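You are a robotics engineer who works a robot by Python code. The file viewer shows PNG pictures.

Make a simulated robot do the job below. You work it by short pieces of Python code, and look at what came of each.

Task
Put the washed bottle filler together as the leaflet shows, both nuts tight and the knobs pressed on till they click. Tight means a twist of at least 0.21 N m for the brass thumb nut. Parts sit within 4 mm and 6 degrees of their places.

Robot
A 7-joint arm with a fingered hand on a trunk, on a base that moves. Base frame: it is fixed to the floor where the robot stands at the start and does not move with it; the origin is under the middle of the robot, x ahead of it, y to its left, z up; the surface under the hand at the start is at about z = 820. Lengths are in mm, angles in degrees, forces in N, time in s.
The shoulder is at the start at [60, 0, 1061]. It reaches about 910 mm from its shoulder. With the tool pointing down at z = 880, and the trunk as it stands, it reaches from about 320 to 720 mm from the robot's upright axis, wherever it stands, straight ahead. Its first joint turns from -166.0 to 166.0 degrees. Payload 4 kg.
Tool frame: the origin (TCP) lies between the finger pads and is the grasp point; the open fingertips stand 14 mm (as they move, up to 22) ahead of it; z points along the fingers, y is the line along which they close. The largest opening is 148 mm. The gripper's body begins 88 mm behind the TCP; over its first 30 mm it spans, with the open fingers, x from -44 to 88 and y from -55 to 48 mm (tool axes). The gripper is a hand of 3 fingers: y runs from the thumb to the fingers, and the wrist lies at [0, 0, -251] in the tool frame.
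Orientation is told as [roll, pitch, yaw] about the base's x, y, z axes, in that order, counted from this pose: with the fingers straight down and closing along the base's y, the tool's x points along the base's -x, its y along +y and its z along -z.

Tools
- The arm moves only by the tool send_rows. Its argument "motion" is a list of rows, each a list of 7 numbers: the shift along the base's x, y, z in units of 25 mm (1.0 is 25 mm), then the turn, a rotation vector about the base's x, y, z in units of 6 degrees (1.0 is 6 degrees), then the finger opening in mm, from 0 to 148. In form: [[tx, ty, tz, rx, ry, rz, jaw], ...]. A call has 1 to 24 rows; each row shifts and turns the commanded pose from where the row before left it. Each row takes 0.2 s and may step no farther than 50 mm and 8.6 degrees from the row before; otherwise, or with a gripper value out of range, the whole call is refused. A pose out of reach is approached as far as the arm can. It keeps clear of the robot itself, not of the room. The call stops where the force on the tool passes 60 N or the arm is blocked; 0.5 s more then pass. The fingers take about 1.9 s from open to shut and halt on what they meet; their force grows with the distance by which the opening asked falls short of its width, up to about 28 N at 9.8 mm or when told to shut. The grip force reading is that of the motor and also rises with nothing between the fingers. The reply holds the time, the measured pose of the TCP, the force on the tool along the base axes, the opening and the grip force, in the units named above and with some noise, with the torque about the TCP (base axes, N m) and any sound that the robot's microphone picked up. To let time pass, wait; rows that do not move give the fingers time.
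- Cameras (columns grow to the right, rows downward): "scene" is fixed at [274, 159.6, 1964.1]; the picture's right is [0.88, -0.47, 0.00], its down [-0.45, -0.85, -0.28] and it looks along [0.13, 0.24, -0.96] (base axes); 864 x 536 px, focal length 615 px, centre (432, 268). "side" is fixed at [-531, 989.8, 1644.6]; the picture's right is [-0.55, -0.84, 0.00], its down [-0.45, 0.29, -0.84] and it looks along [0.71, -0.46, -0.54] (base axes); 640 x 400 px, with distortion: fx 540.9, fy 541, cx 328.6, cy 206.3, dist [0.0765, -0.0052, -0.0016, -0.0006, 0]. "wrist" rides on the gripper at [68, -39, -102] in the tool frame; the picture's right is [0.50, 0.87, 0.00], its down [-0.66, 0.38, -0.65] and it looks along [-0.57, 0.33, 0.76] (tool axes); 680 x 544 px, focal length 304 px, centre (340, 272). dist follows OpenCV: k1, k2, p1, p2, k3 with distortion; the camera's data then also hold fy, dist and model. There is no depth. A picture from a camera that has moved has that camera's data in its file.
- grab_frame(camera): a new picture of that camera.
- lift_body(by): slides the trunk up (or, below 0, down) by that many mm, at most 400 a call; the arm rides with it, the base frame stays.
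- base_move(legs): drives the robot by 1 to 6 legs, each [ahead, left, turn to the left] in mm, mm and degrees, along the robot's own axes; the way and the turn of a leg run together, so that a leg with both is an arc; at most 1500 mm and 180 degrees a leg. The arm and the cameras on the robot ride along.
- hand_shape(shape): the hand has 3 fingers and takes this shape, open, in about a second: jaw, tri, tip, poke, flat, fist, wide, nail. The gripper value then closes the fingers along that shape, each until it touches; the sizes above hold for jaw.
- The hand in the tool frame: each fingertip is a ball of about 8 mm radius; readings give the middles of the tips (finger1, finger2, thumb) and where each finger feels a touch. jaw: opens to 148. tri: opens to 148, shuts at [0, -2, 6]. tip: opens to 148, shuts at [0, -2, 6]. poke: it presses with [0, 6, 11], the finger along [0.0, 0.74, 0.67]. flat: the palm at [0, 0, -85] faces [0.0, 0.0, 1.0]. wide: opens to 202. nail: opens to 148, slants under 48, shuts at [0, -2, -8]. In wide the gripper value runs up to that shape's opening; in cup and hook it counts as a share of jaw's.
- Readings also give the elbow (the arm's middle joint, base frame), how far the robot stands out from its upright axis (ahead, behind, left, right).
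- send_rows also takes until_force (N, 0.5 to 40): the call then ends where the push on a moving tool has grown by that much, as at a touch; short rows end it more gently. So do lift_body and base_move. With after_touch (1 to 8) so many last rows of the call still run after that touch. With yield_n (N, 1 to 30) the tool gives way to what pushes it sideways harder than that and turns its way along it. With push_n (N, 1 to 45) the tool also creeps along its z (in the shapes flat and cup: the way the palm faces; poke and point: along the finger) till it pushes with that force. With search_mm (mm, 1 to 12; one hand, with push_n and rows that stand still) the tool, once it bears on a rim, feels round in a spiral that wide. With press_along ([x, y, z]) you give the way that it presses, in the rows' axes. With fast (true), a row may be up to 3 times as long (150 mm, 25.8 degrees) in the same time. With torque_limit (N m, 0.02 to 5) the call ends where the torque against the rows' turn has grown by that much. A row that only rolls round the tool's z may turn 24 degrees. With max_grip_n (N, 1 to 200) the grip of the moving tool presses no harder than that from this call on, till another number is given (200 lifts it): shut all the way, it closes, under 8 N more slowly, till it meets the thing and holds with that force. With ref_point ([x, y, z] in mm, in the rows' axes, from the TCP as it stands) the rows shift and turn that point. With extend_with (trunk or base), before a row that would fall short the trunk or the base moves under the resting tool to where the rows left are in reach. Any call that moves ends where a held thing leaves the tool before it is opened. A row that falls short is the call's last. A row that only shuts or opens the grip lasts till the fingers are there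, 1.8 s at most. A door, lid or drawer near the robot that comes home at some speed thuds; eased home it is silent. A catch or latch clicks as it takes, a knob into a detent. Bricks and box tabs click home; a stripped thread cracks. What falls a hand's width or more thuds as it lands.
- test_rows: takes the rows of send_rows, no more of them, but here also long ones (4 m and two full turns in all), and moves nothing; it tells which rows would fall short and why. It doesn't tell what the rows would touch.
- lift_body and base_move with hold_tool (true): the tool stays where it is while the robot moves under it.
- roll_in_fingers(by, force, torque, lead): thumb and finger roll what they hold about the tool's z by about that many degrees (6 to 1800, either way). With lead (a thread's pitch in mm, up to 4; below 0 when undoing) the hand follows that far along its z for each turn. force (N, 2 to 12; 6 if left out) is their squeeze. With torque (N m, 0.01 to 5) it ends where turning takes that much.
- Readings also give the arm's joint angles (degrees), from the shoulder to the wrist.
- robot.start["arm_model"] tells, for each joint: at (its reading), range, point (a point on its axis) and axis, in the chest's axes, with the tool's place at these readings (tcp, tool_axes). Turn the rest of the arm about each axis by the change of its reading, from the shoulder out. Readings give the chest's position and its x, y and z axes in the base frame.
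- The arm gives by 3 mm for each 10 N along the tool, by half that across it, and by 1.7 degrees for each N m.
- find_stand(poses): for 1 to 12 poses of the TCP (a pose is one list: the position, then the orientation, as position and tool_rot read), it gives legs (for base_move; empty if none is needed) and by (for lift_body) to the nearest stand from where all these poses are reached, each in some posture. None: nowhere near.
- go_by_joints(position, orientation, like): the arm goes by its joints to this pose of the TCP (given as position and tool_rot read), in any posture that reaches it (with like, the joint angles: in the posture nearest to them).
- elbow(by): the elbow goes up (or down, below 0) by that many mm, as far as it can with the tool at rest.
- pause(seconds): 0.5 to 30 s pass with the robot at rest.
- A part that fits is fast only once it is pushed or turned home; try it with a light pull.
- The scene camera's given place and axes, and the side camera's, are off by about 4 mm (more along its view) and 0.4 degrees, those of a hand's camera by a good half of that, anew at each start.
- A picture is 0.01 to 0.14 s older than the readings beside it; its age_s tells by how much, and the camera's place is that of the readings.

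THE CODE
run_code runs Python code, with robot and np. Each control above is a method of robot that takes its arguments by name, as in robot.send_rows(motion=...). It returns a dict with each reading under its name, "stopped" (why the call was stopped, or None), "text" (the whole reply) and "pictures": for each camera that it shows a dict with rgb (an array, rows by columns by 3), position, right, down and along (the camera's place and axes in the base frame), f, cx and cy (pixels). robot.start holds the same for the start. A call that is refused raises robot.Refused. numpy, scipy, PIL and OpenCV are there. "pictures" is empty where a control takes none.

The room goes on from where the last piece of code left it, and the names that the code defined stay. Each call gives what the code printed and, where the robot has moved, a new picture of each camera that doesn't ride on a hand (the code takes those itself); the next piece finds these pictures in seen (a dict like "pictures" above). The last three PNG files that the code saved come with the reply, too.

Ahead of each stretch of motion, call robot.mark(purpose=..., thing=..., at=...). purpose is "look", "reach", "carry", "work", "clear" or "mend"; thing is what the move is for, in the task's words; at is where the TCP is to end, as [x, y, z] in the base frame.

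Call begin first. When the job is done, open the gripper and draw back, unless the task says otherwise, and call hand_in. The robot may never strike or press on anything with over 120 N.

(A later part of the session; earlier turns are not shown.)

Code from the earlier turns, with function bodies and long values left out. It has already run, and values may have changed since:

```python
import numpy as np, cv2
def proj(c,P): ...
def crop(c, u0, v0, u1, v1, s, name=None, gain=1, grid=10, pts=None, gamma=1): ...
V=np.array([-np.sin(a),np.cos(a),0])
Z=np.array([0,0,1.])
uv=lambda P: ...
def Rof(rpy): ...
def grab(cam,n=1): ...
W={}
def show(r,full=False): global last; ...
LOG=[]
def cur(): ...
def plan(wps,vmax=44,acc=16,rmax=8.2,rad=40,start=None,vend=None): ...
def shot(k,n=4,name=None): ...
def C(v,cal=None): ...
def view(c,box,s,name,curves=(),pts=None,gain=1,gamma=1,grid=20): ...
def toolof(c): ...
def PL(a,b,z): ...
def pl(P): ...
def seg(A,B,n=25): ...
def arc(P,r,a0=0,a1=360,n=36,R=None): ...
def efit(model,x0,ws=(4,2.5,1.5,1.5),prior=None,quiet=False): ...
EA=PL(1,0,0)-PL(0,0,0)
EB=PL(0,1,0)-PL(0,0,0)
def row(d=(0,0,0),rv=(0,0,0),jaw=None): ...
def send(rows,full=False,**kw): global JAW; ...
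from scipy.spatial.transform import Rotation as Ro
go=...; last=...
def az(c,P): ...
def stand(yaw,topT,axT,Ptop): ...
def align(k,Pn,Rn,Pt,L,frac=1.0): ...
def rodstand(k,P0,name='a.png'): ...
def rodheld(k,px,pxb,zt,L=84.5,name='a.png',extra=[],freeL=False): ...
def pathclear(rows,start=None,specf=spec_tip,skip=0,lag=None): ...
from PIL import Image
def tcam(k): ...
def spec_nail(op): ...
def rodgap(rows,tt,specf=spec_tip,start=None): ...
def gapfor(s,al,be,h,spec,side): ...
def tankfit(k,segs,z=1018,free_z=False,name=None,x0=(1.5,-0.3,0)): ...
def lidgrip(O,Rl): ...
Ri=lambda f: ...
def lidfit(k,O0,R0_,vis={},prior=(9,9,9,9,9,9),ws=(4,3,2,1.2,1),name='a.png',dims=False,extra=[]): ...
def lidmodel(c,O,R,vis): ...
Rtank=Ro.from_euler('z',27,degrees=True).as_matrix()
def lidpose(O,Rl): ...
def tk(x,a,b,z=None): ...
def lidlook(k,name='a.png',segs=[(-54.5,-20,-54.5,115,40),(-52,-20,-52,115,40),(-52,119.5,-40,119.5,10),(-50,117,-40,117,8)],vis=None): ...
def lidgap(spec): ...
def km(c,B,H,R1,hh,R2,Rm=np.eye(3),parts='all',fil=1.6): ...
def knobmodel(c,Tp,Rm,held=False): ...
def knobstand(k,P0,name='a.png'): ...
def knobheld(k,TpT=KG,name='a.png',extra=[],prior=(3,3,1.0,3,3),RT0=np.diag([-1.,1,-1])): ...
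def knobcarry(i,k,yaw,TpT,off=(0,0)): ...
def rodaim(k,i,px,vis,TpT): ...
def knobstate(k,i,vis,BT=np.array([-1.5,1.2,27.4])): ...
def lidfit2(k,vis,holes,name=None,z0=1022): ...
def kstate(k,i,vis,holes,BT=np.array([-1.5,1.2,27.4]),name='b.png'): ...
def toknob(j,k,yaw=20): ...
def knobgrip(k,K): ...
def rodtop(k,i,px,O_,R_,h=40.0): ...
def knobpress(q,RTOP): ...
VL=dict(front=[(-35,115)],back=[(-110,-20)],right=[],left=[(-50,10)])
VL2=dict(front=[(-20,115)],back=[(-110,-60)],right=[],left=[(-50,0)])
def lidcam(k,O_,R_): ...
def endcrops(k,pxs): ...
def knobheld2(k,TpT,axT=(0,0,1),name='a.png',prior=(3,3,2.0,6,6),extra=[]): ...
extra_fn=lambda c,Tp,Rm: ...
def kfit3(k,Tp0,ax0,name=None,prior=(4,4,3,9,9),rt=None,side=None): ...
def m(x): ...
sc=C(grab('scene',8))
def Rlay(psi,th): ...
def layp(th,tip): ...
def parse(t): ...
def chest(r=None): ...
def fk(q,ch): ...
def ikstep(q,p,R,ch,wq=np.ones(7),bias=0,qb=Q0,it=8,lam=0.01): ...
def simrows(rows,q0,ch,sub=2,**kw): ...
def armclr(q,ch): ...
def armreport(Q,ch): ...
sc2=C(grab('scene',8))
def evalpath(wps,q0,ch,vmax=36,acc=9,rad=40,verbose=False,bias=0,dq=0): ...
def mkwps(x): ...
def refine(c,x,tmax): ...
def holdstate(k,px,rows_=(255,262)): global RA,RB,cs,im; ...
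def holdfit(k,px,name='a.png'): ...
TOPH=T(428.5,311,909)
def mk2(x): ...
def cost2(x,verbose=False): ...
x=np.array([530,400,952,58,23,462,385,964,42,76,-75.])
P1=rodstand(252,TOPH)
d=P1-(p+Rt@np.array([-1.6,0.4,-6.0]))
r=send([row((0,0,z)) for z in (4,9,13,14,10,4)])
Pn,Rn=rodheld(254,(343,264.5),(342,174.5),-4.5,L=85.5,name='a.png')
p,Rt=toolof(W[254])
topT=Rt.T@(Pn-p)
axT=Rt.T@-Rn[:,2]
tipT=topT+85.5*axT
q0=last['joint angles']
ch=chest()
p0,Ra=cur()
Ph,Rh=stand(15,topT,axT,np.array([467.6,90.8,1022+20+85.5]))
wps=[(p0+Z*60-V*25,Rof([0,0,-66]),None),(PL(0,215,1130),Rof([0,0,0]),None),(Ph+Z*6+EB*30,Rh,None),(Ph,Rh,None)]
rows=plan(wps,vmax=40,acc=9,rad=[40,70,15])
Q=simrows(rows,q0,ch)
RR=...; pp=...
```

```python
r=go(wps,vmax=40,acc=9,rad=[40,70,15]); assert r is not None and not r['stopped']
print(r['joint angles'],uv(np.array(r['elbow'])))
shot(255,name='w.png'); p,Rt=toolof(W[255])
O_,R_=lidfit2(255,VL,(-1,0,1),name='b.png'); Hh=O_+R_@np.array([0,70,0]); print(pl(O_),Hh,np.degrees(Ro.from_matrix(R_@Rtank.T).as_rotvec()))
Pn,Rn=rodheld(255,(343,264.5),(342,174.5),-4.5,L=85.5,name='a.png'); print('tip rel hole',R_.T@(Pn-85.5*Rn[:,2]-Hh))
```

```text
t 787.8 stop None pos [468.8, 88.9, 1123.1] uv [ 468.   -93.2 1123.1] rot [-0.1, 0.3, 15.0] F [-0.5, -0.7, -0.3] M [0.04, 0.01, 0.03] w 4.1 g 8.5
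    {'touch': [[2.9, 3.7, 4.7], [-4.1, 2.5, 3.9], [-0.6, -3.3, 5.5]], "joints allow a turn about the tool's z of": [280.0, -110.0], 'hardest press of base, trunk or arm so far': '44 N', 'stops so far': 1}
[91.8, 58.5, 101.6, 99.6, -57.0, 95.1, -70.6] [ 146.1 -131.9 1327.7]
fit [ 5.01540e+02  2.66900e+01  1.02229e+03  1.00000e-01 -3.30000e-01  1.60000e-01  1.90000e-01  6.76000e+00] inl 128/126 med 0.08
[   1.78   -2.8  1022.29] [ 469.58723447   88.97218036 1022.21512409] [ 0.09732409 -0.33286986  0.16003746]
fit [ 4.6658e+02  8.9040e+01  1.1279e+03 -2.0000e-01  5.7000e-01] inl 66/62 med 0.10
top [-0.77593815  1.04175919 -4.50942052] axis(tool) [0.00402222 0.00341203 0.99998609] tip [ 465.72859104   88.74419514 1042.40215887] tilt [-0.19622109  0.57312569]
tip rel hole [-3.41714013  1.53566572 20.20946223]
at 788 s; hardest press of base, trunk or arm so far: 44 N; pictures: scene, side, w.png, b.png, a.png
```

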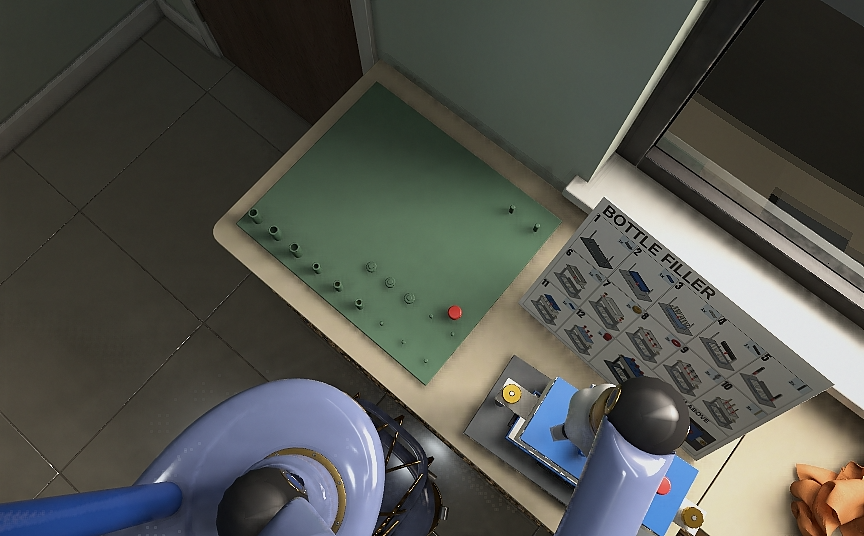

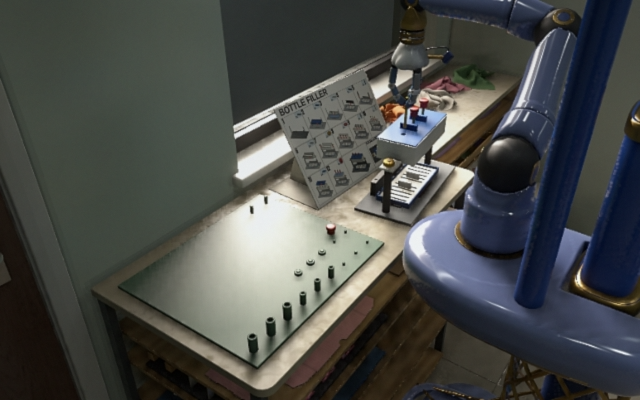

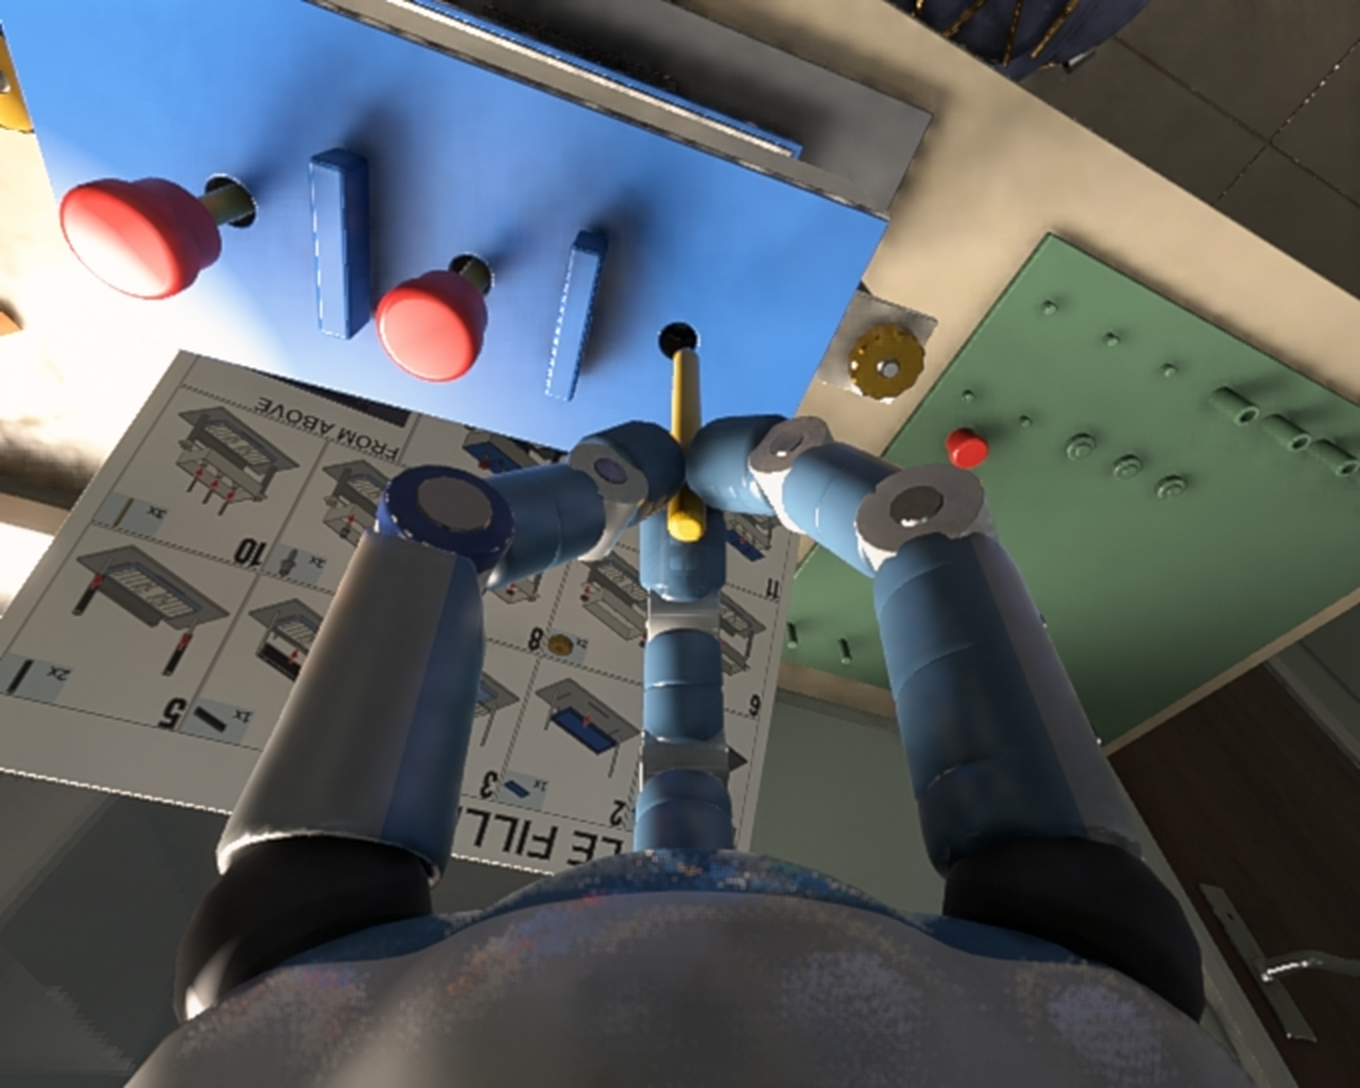

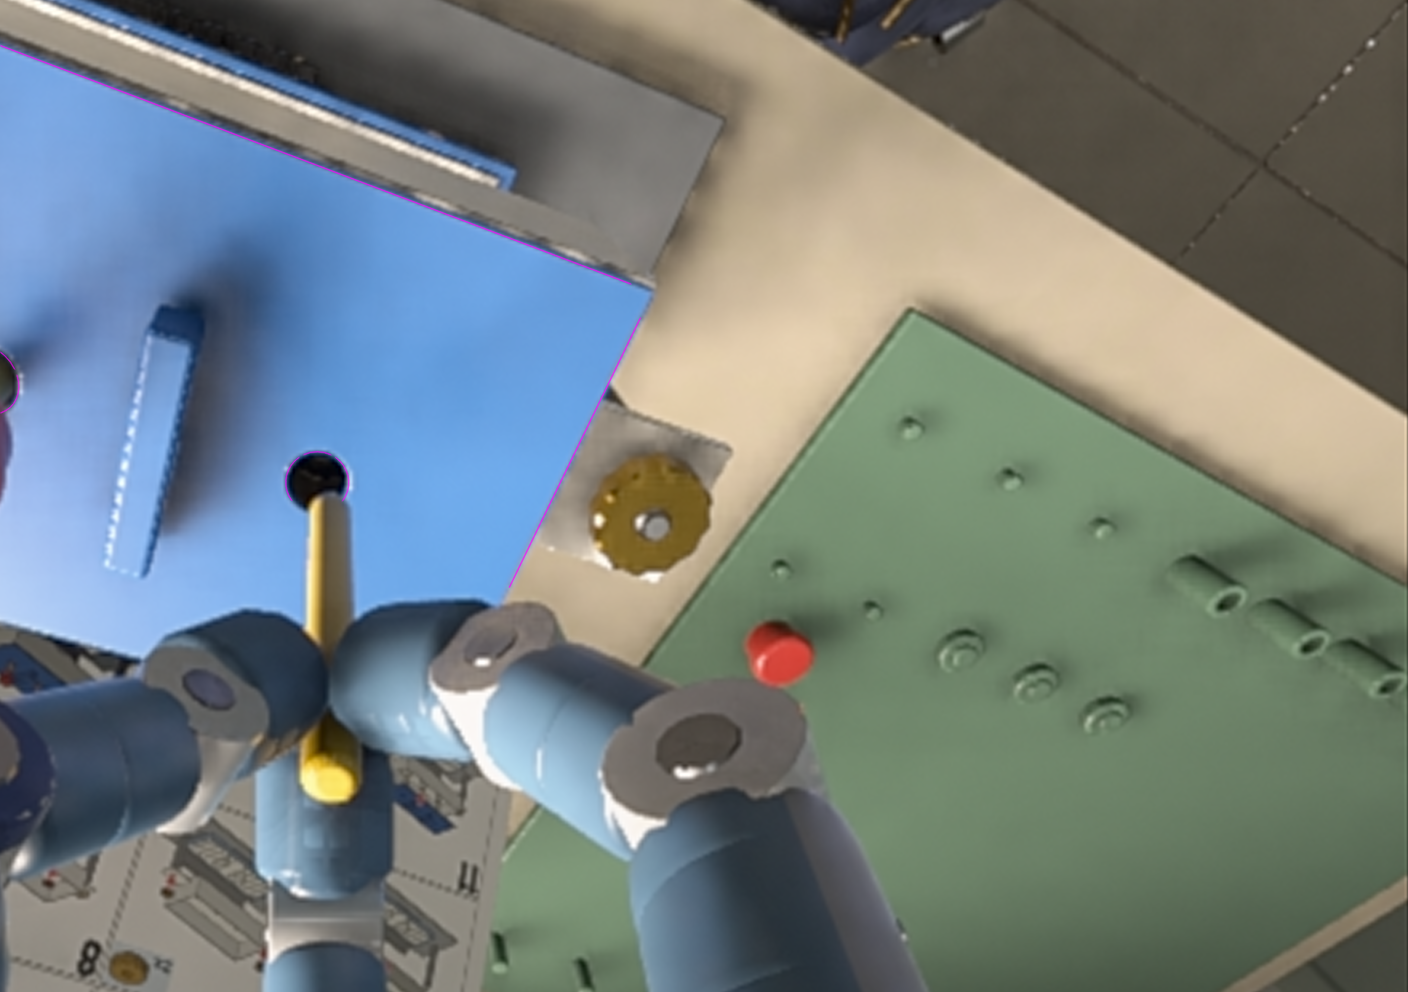

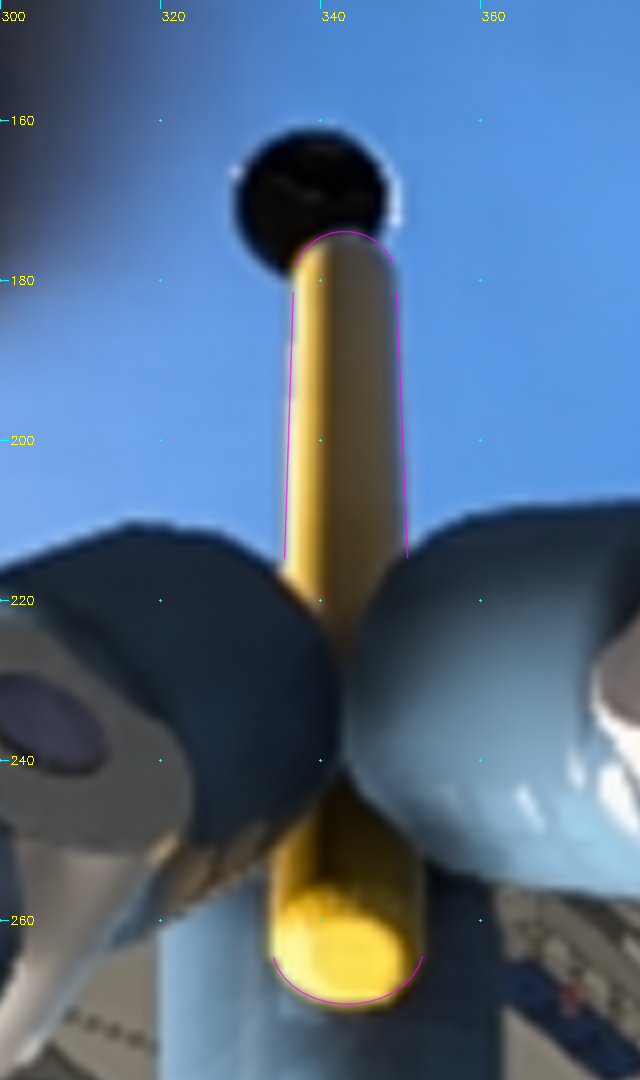

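```python
def lidrel(k,vis,holes=(-1,0,1),name=None):
    O1,R1=lidfit2(k,vis,holes); c=C(k); f=lambda *q: O1+R1@np.array(q,float)
    N0=f(-1.5,161,-37)
    def m(x):
        Nn=f(x[0],x[1],-37.5); a0=az(c,Nn)
        return [(c,arc(Nn,x[2],a0+100,a0+260,20)),(c,arc(f(x[0],x[1],-48),x[2]+x[3],a0-60,a0+60,16))]
    x=efit(m,[-1.5,161,14.5,0],ws=(4,3,2,1.2),prior=[5,5,1.5,1.5],quiet=True)
    # flange front edge
    m2=lambda y:[(c,seg(f(y[0],150,-52),f(y[0],172,-52),14)),(c,seg(f(-18,y[1],-52),f(-8,y[1],-52),8))]
    y=efit(m2,[-21.5,177],ws=(5,3,2,1.2),quiet=True)
    if name:
        u,v=proj(c,[N0])[0]; view(c,(u-50,v-70,u+45,v+30),8,name,[q[1][0] for q in m(x)+m2(y)],gamma=0.7)
    print(k,'nut in lid frame',x.round(2),'flange',y.round(2),'yaw',np.degrees(Ro.from_matrix(R1@Rtank.T).as_rotvec()[2]).round(2)); return x,y
lidrel(203,VL,name='a.png'); lidrel(224,VL); lidrel(255,VL,name='b.png')
sc4=C(grab('scene',10)); a=crop(sc,500,365,580,450,8,None,grid=10); b=crop(sc2,500,365,580,450,8,None,grid=10); Image.fromarray(np.hstack([a,b])).save('w.png')
```

```text
fit [ 4.99530e+02  2.87800e+01  1.02275e+03  1.60000e-01 -3.40000e-01  3.70000e-01  1.70000e-01  6.79000e+00] inl 125/126 med 0.08
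203 nut in lid frame [ -0.53 159.03  14.77  -0.64] flange [-21.23 176.31] yaw 0.37
fit [4.98430e+02 2.79800e+01 1.02299e+03 2.00000e-02 1.00000e-02 5.10000e-01 2.00000e-01 6.84000e+00] inl 126/126 med 0.11
224 nut in lid frame [  0.29 160.7   14.69  -0.59] flange [-20.39 177.59] yaw 0.51
fit [ 5.01540e+02  2.66900e+01  1.02229e+03  1.00000e-01 -3.30000e-01  1.60000e-01  1.90000e-01  6.76000e+00] inl 128/126 med 0.08
255 nut in lid frame [-2.2700e+00  1.6163e+02  1.4530e+01  5.0000e-02] flange [-22.98 178.35] yaw 0.16
at 788 s; hardest press of base, trunk or arm so far: 44 N; pictures: a.png, b.png, w.png
```

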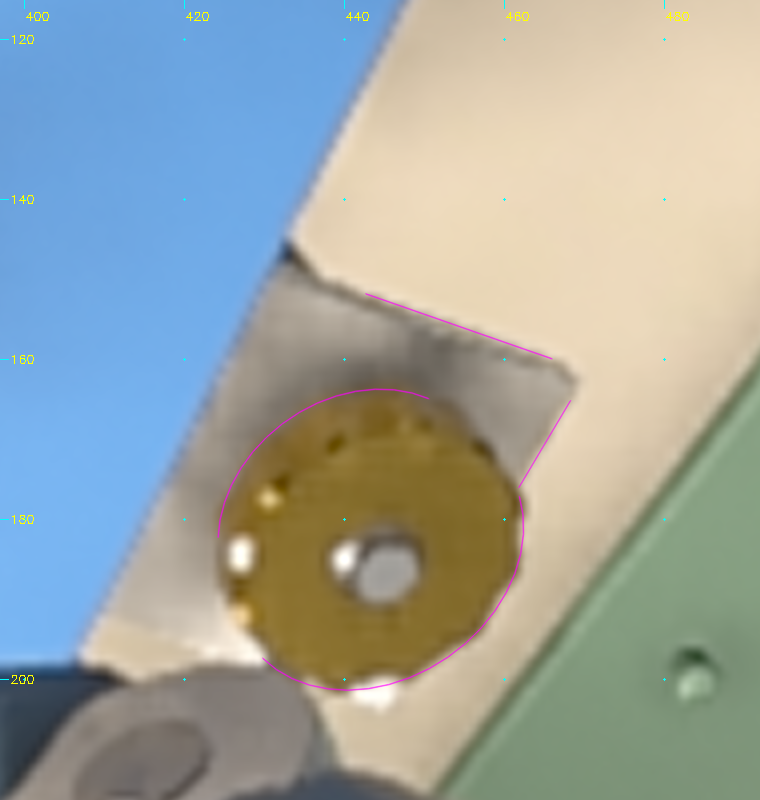

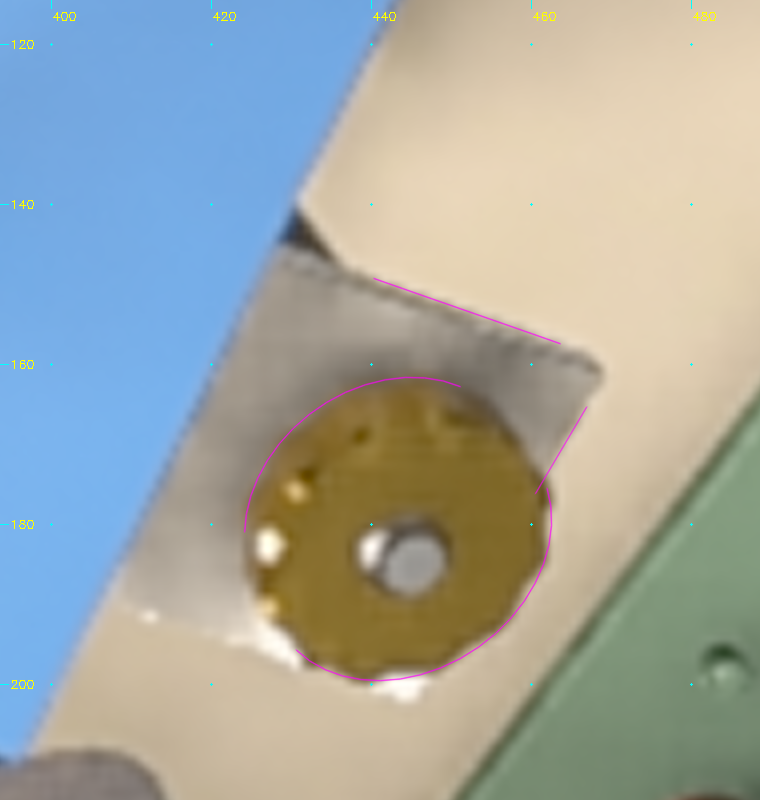

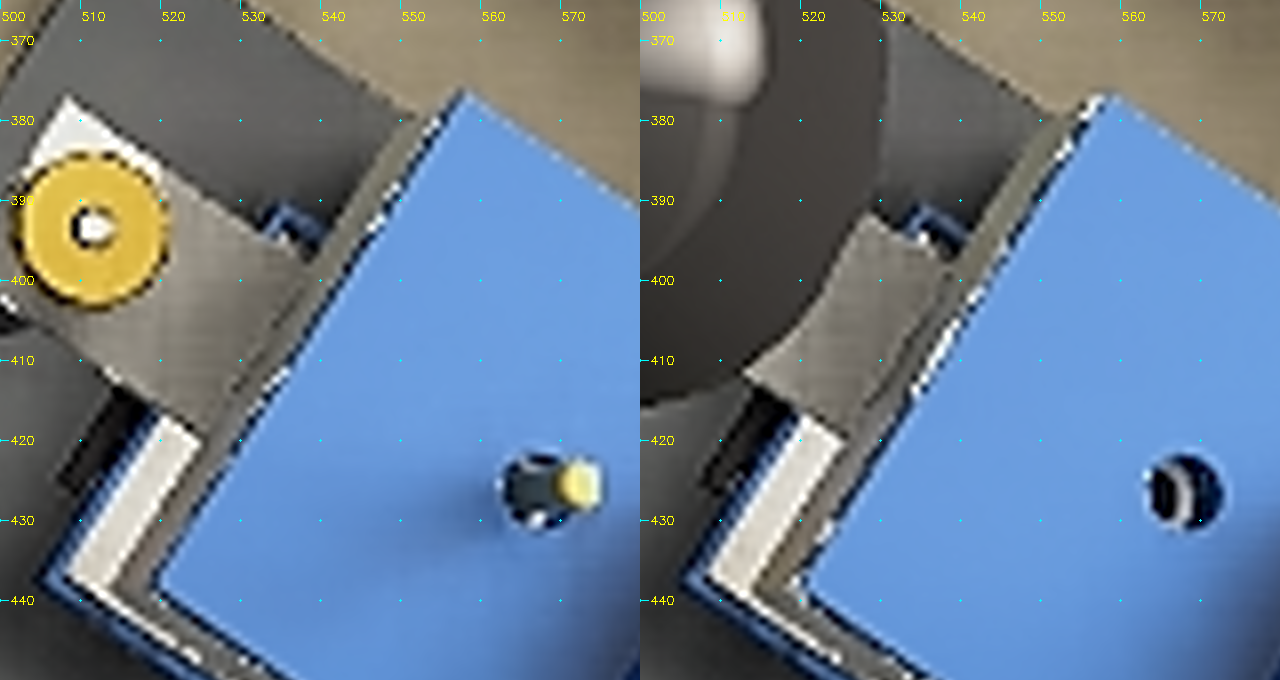

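```python
NZ=np.array([-0.9,1.7,0])
d,rv=align(255,Pn,Rn,Hh+R_@NZ,85.5,frac=0.7); print(d,rv)
robot.mark(purpose='mend',thing='rod',at=[float(v) for v in cur()[0]+d-Z*66])
r=send([row(d*0.6-Z*4,rv*0.6),row(d*0.4-Z*7,rv*0.4),row(-Z*5)])
def rodstate(k,name='a.png'):
    shot(k); O1,R1=lidfit2(k,VL2,(-1,0)); H1=O1+R1@np.array([0,70,0])
    Pn,Rn=rodheld(k,(343,264.5),(342.5,174.5),-4.5,L=85.5,name=name,extra=[arc(H1,6.8)[0]])
    a=Rn[:,2]; f=lambda dz: (R1.T@(Pn-a*(Pn[2]-H1[2]-dz)/a[2]-H1))[:2].round(2)
    print('tip height',(Pn-85.5*a-H1)[2].round(1),'axis at lid',f(0),'at nozzle',f(-23)); return Pn,Rn,H1,R1
Pn,Rn,Hh,R_=rodstate(256)
cs=C(grab('side',10)); crop(cs,392,100,418,140,26,'b.png',grid=5,gamma=0.7);
```

```text
[1.71477314 1.13554683 0.        ] [ 0.1373522  -0.40118051  0.        ]
t 788.7 stop None pos [469.5, 90.3, 1107.8] uv [ 469.1  -92.2 1107.8] rot [-0.2, -0.3, 15.0] F [-0.2, -0.1, 0.0] M [-0.01, 0.02, 0.0] w 4.1 g 8.3
    {'touch': [[3.7, 2.9, 4.7], [-3.6, 2.5, 5.4], [-1.1, -3.6, 6.2]], "joints allow a turn about the tool's z of": [280.0, -110.0], 'hardest press of base, trunk or arm so far': '44 N', 'stops so far': 1}
fit [ 5.0179e+02  2.5830e+01  1.0217e+03 -9.0000e-02 -1.1000e-01  2.5000e-01  2.6000e-01  6.8000e+00] inl 103/101 med 0.08
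fit [ 4.68020e+02  8.97400e+01  1.11282e+03 -1.20000e-01 -5.00000e-02] inl 64/62 med 0.12
top [-0.85131237  1.00706816 -4.50240586] axis(tool) [0.00544395 0.00490149 0.99997317] tip [ 468.09304302   89.56493514 1027.31844815] tilt [-0.11653667 -0.05060469]
tip height 5.8 axis at lid [-0.78  2.08] at nozzle [-0.81  2.08]
at 789 s; hardest press of base, trunk or arm so far: 44 N; pictures: scene, side, a.png, b.png
```

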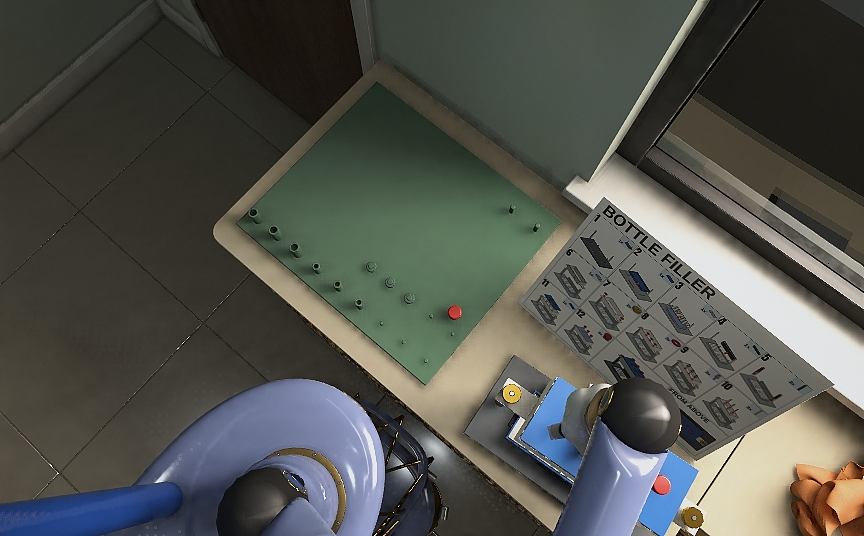

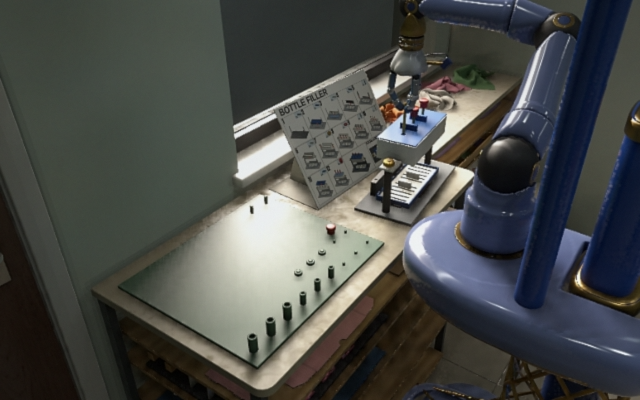

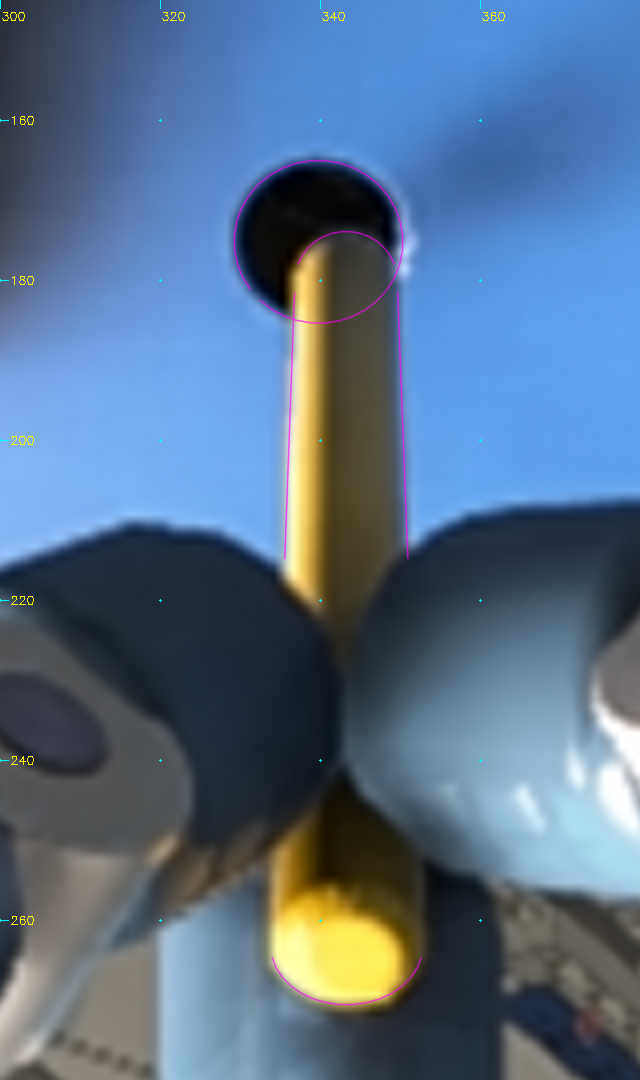

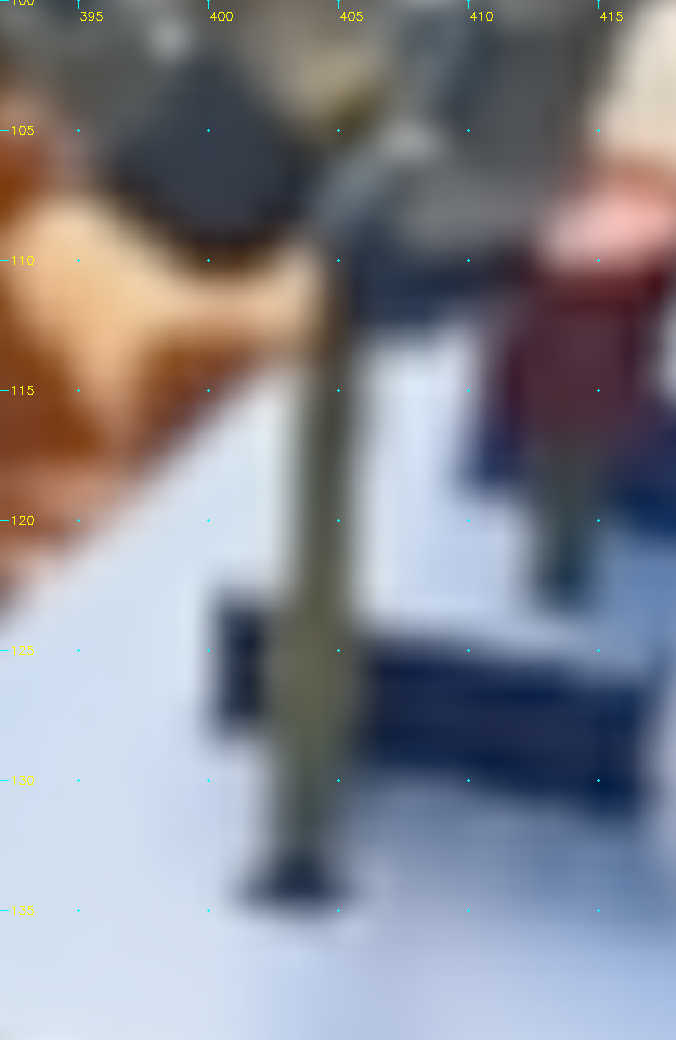

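```python
r=send([row(-EB*0.7-Z*3),row(-Z*3),row(-Z*3)]+[row(-Z*4.5)]*4,until_force=2.5)
Pn,Rn,Hh,R_=rodstate(257)
cs=C(grab('side',10)); crop(cs,392,100,418,140,26,'b.png',grid=5,gamma=0.7);
```

```text
t 790.6 stop None pos [469.4, 88.9, 1080.0] uv [ 468.5  -93.4 1080. ] rot [-0.3, -0.4, 15.0] F [-0.1, 0.0, 0.9] M [0.0, 0.0, 0.02] w 4.9 g 8.1
    {'touch': [[3.3, 3.0, 4.8], [-3.9, 4.3, 5.4], [-1.0, -2.1, 5.5]], "joints allow a turn about the tool's z of": [280.0, -110.0], 'hardest press of base, trunk or arm so far': '44 N', 'stops so far': 1}
fit [5.03010e+02 2.74700e+01 1.02222e+03 4.00000e-02 1.00000e-02 3.40000e-01 3.60000e-01 6.90000e+00] inl 103/101 med 0.08
fit [ 4.69500e+02  9.13700e+01  1.08505e+03 -9.60000e-01 -3.00000e-01] inl 46/62 med 0.08
top [-0.98609249  1.72494724 -4.50302082] axis(tool) [ 0.00628695 -0.0119391   0.99990896] tip [469.94072519  89.93247136 999.56680261] tilt [-0.9604296  -0.29568376]
tip height -22.7 axis at lid [-0.63  1.07] at nozzle [-0.7   0.65]
at 791 s; hardest press of base, trunk or arm so far: 44 N; pictures: scene, side, a.png, b.png
```

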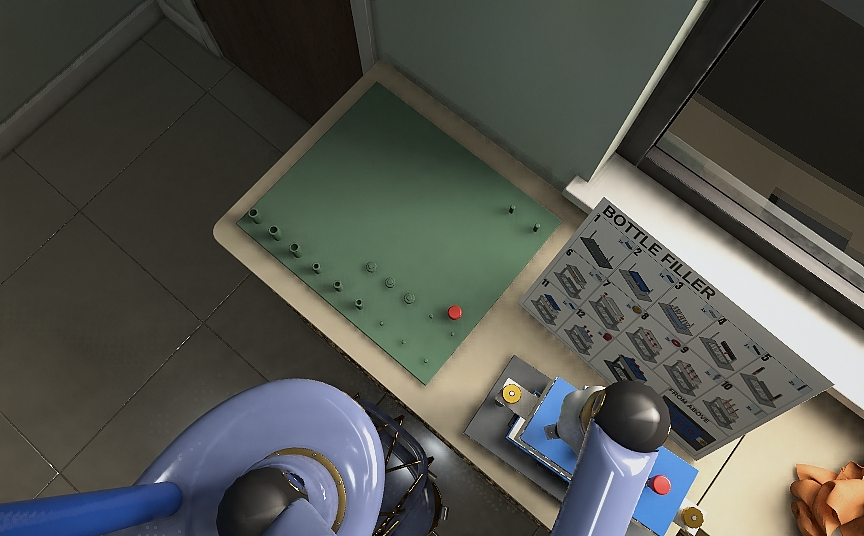

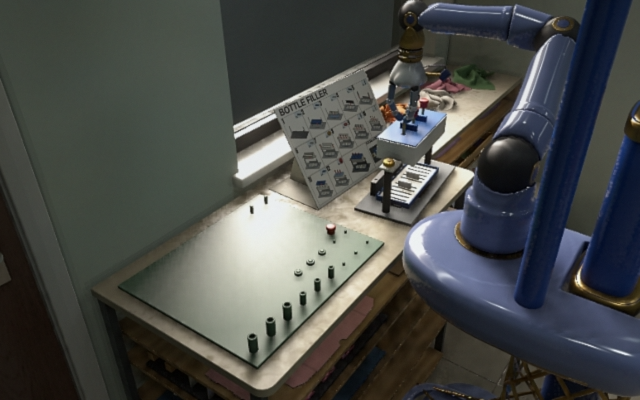

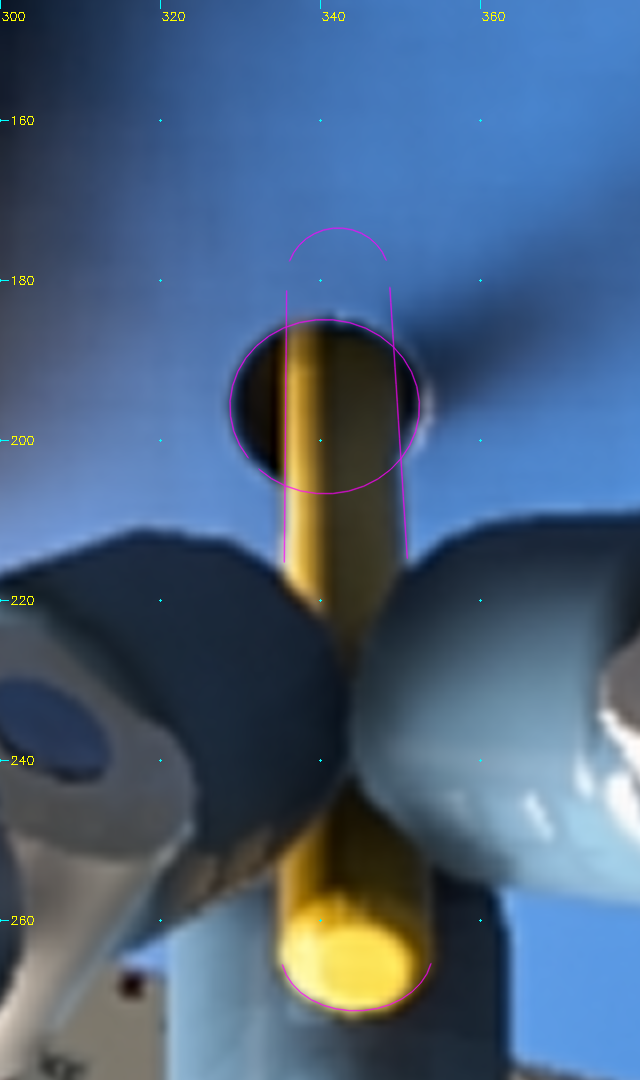

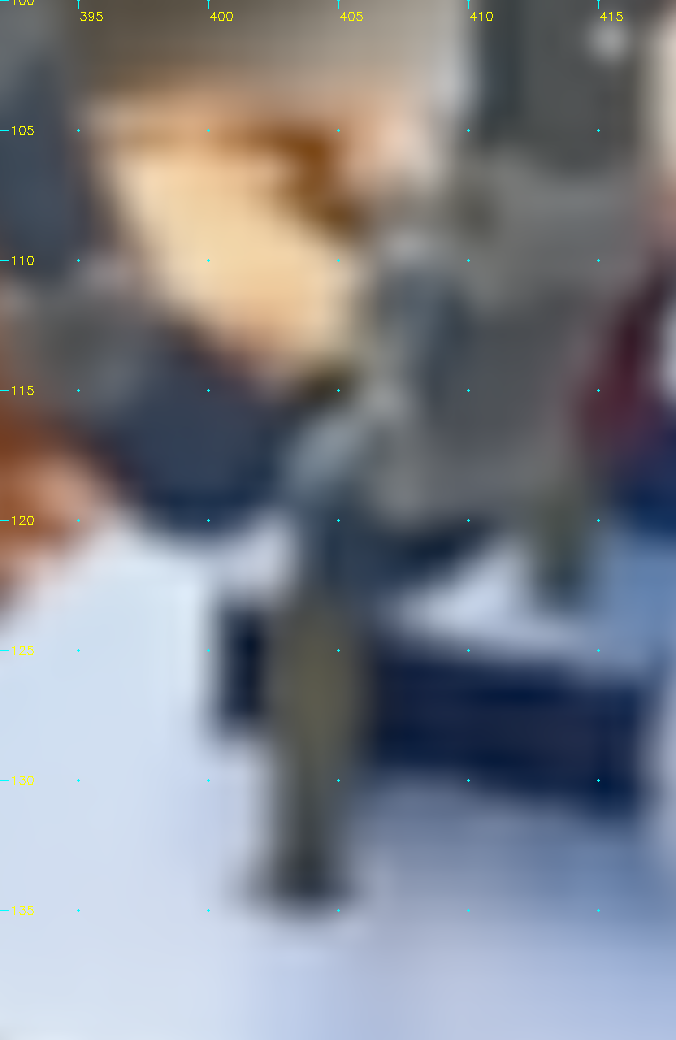

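```python
r=send([row(EB*0.9-EA*0.2-Z*0.3),row(-Z*2),row(-Z*2),row(-Z*3)]+[row(-Z*4.5)]*3+[row(-Z*2)]*4,until_force=2.5)
Pn,Rn,Hh,R_=rodstate(258); print('top above lid',(Pn-Hh)[2])
```

```text
t 793.1 stop stopped in row 10: the force on the tool changed by as much as was asked; the commanded pose now lies on the row's line, as far along as the tool got pos [469.8, 90.9, 1056.6] uv [ 469.6  -91.7 1056.6] rot [-0.3, -0.4, 15.0] F [-0.3, 0.0, 1.8] M [-0.02, -0.01, 0.0] w 4.9 g 8.0
    {'touch': [[3.3, 3.6, 4.9], [-3.8, 3.4, 5.0], [0.0, -2.7, 5.2]], "joints allow a turn about the tool's z of": [280.0, -110.0], 'hardest press of base, trunk or arm so far': '44 N', 'stops so far': 1, 'stopped in row 10': "the force on the tool changed by as much as was asked; the commanded pose now lies on the row's line, as far along as the tool got"}
fit [ 5.02720e+02  2.61400e+01  1.02257e+03 -8.00000e-02 -5.00000e-02  2.30000e-01  3.60000e-01  6.92000e+00] inl 99/101 med 0.07
fit [ 4.68820e+02  9.05100e+01  1.06291e+03 -1.70000e-01 -8.90000e-01] inl 28/62 med 0.11
top [-0.9777763   1.5118001  -4.50333293] axis(tool) [-7.47351431e-03 -4.47494553e-04  9.99971973e-01] tip [470.15325222  90.2557799  977.42315119] tilt [-0.1694633  -0.89125296]
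tip height -45.0 axis at lid [-0.18  2.35] at nozzle [0.1  2.16]
top above lid 40.45358817679187
at 793 s; hardest press of base, trunk or arm so far: 44 N; pictures: scene, side, a.png
```

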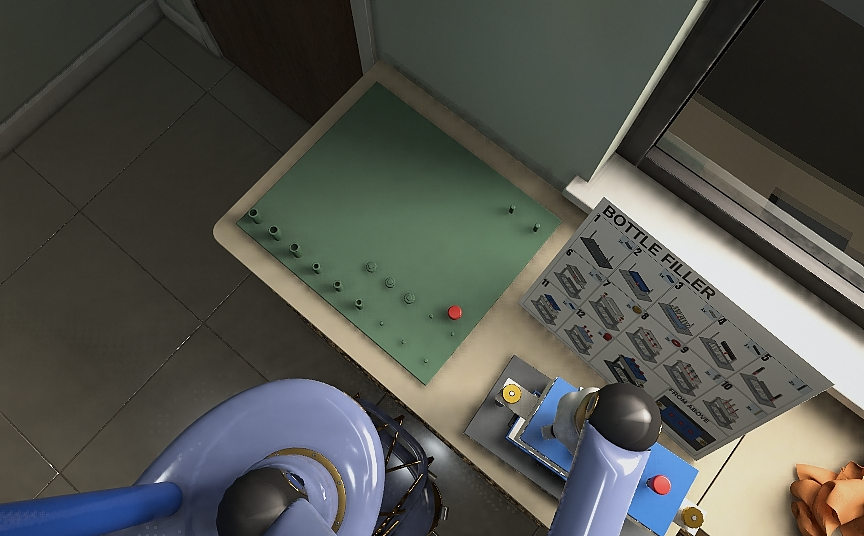

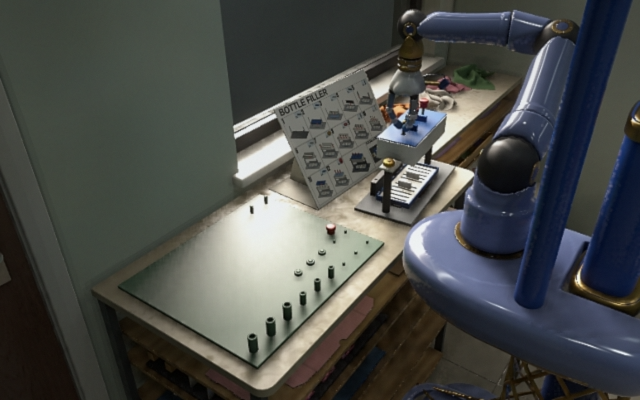

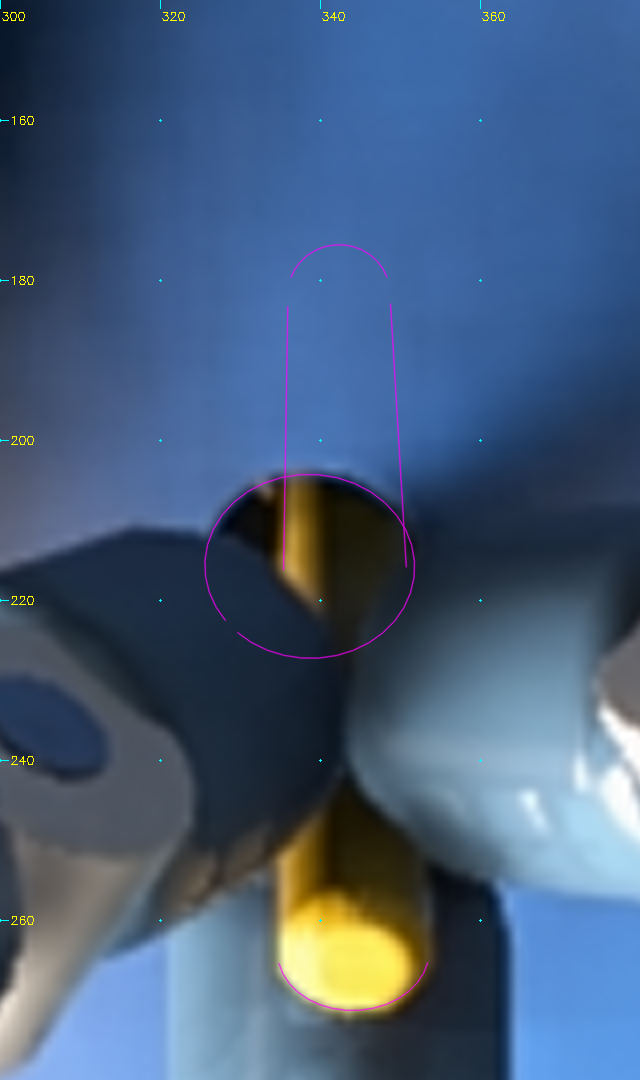

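```python
e=-0.5*EA+0.866*EB
robot.mark(purpose='mend',thing='lid',at=[float(v) for v in cur()[0]+e*5.5])
x0,y0=lidrel(258,VL2,(-1,0))
r=send([row(e*1.9+Z*0.4),row(e*1.9),row(e*1.9)],until_force=5)
shot(259,name='w.png'); x1,y1=lidrel(259,VL2,(-1,0),name='b.png')
O1,R1=lidfit2(259,VL2,(-1,0)); crop(C(259),300,180,390,290,8,'a.png',grid=20,gamma=0.7);
```

```text
fit [ 5.02720e+02  2.61400e+01  1.02257e+03 -8.00000e-02 -5.00000e-02  2.30000e-01  3.60000e-01  6.92000e+00] inl 99/101 med 0.07
258 nut in lid frame [ -2.68 161.88  14.22   0.91] flange [-23.18 178.75] yaw 0.23
t 794.0 stop None pos [464.4, 92.7, 1058.5] uv [ 465.3  -88.  1058.5] rot [-0.3, -0.4, 15.0] F [0.5, -1.3, 1.2] M [0.02, -0.05, -0.01] w 4.9 g 7.5
    {'touch': [[2.9, 3.5, 5.2], [-4.0, 2.5, 5.3], [-0.8, -2.9, 5.6]], "joints allow a turn about the tool's z of": [280.0, -110.0], 'hardest press of base, trunk or arm so far': '44 N', 'stops so far': 1}
fit [ 4.99770e+02  2.87000e+01  1.02244e+03  5.00000e-02 -8.00000e-02  4.20000e-01  2.90000e-01  6.93000e+00] inl 97/101 med 0.07
259 nut in lid frame [ -1.37 159.52  14.     0.64] flange [-22.53 176.28] yaw 0.42
fit [ 4.99770e+02  2.87000e+01  1.02244e+03  5.00000e-02 -8.00000e-02  4.20000e-01  2.90000e-01  6.93000e+00] inl 97/101 med 0.07
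at 794 s; hardest press of base, trunk or arm so far: 44 N; pictures: scene, side, w.png, b.png, a.png
```

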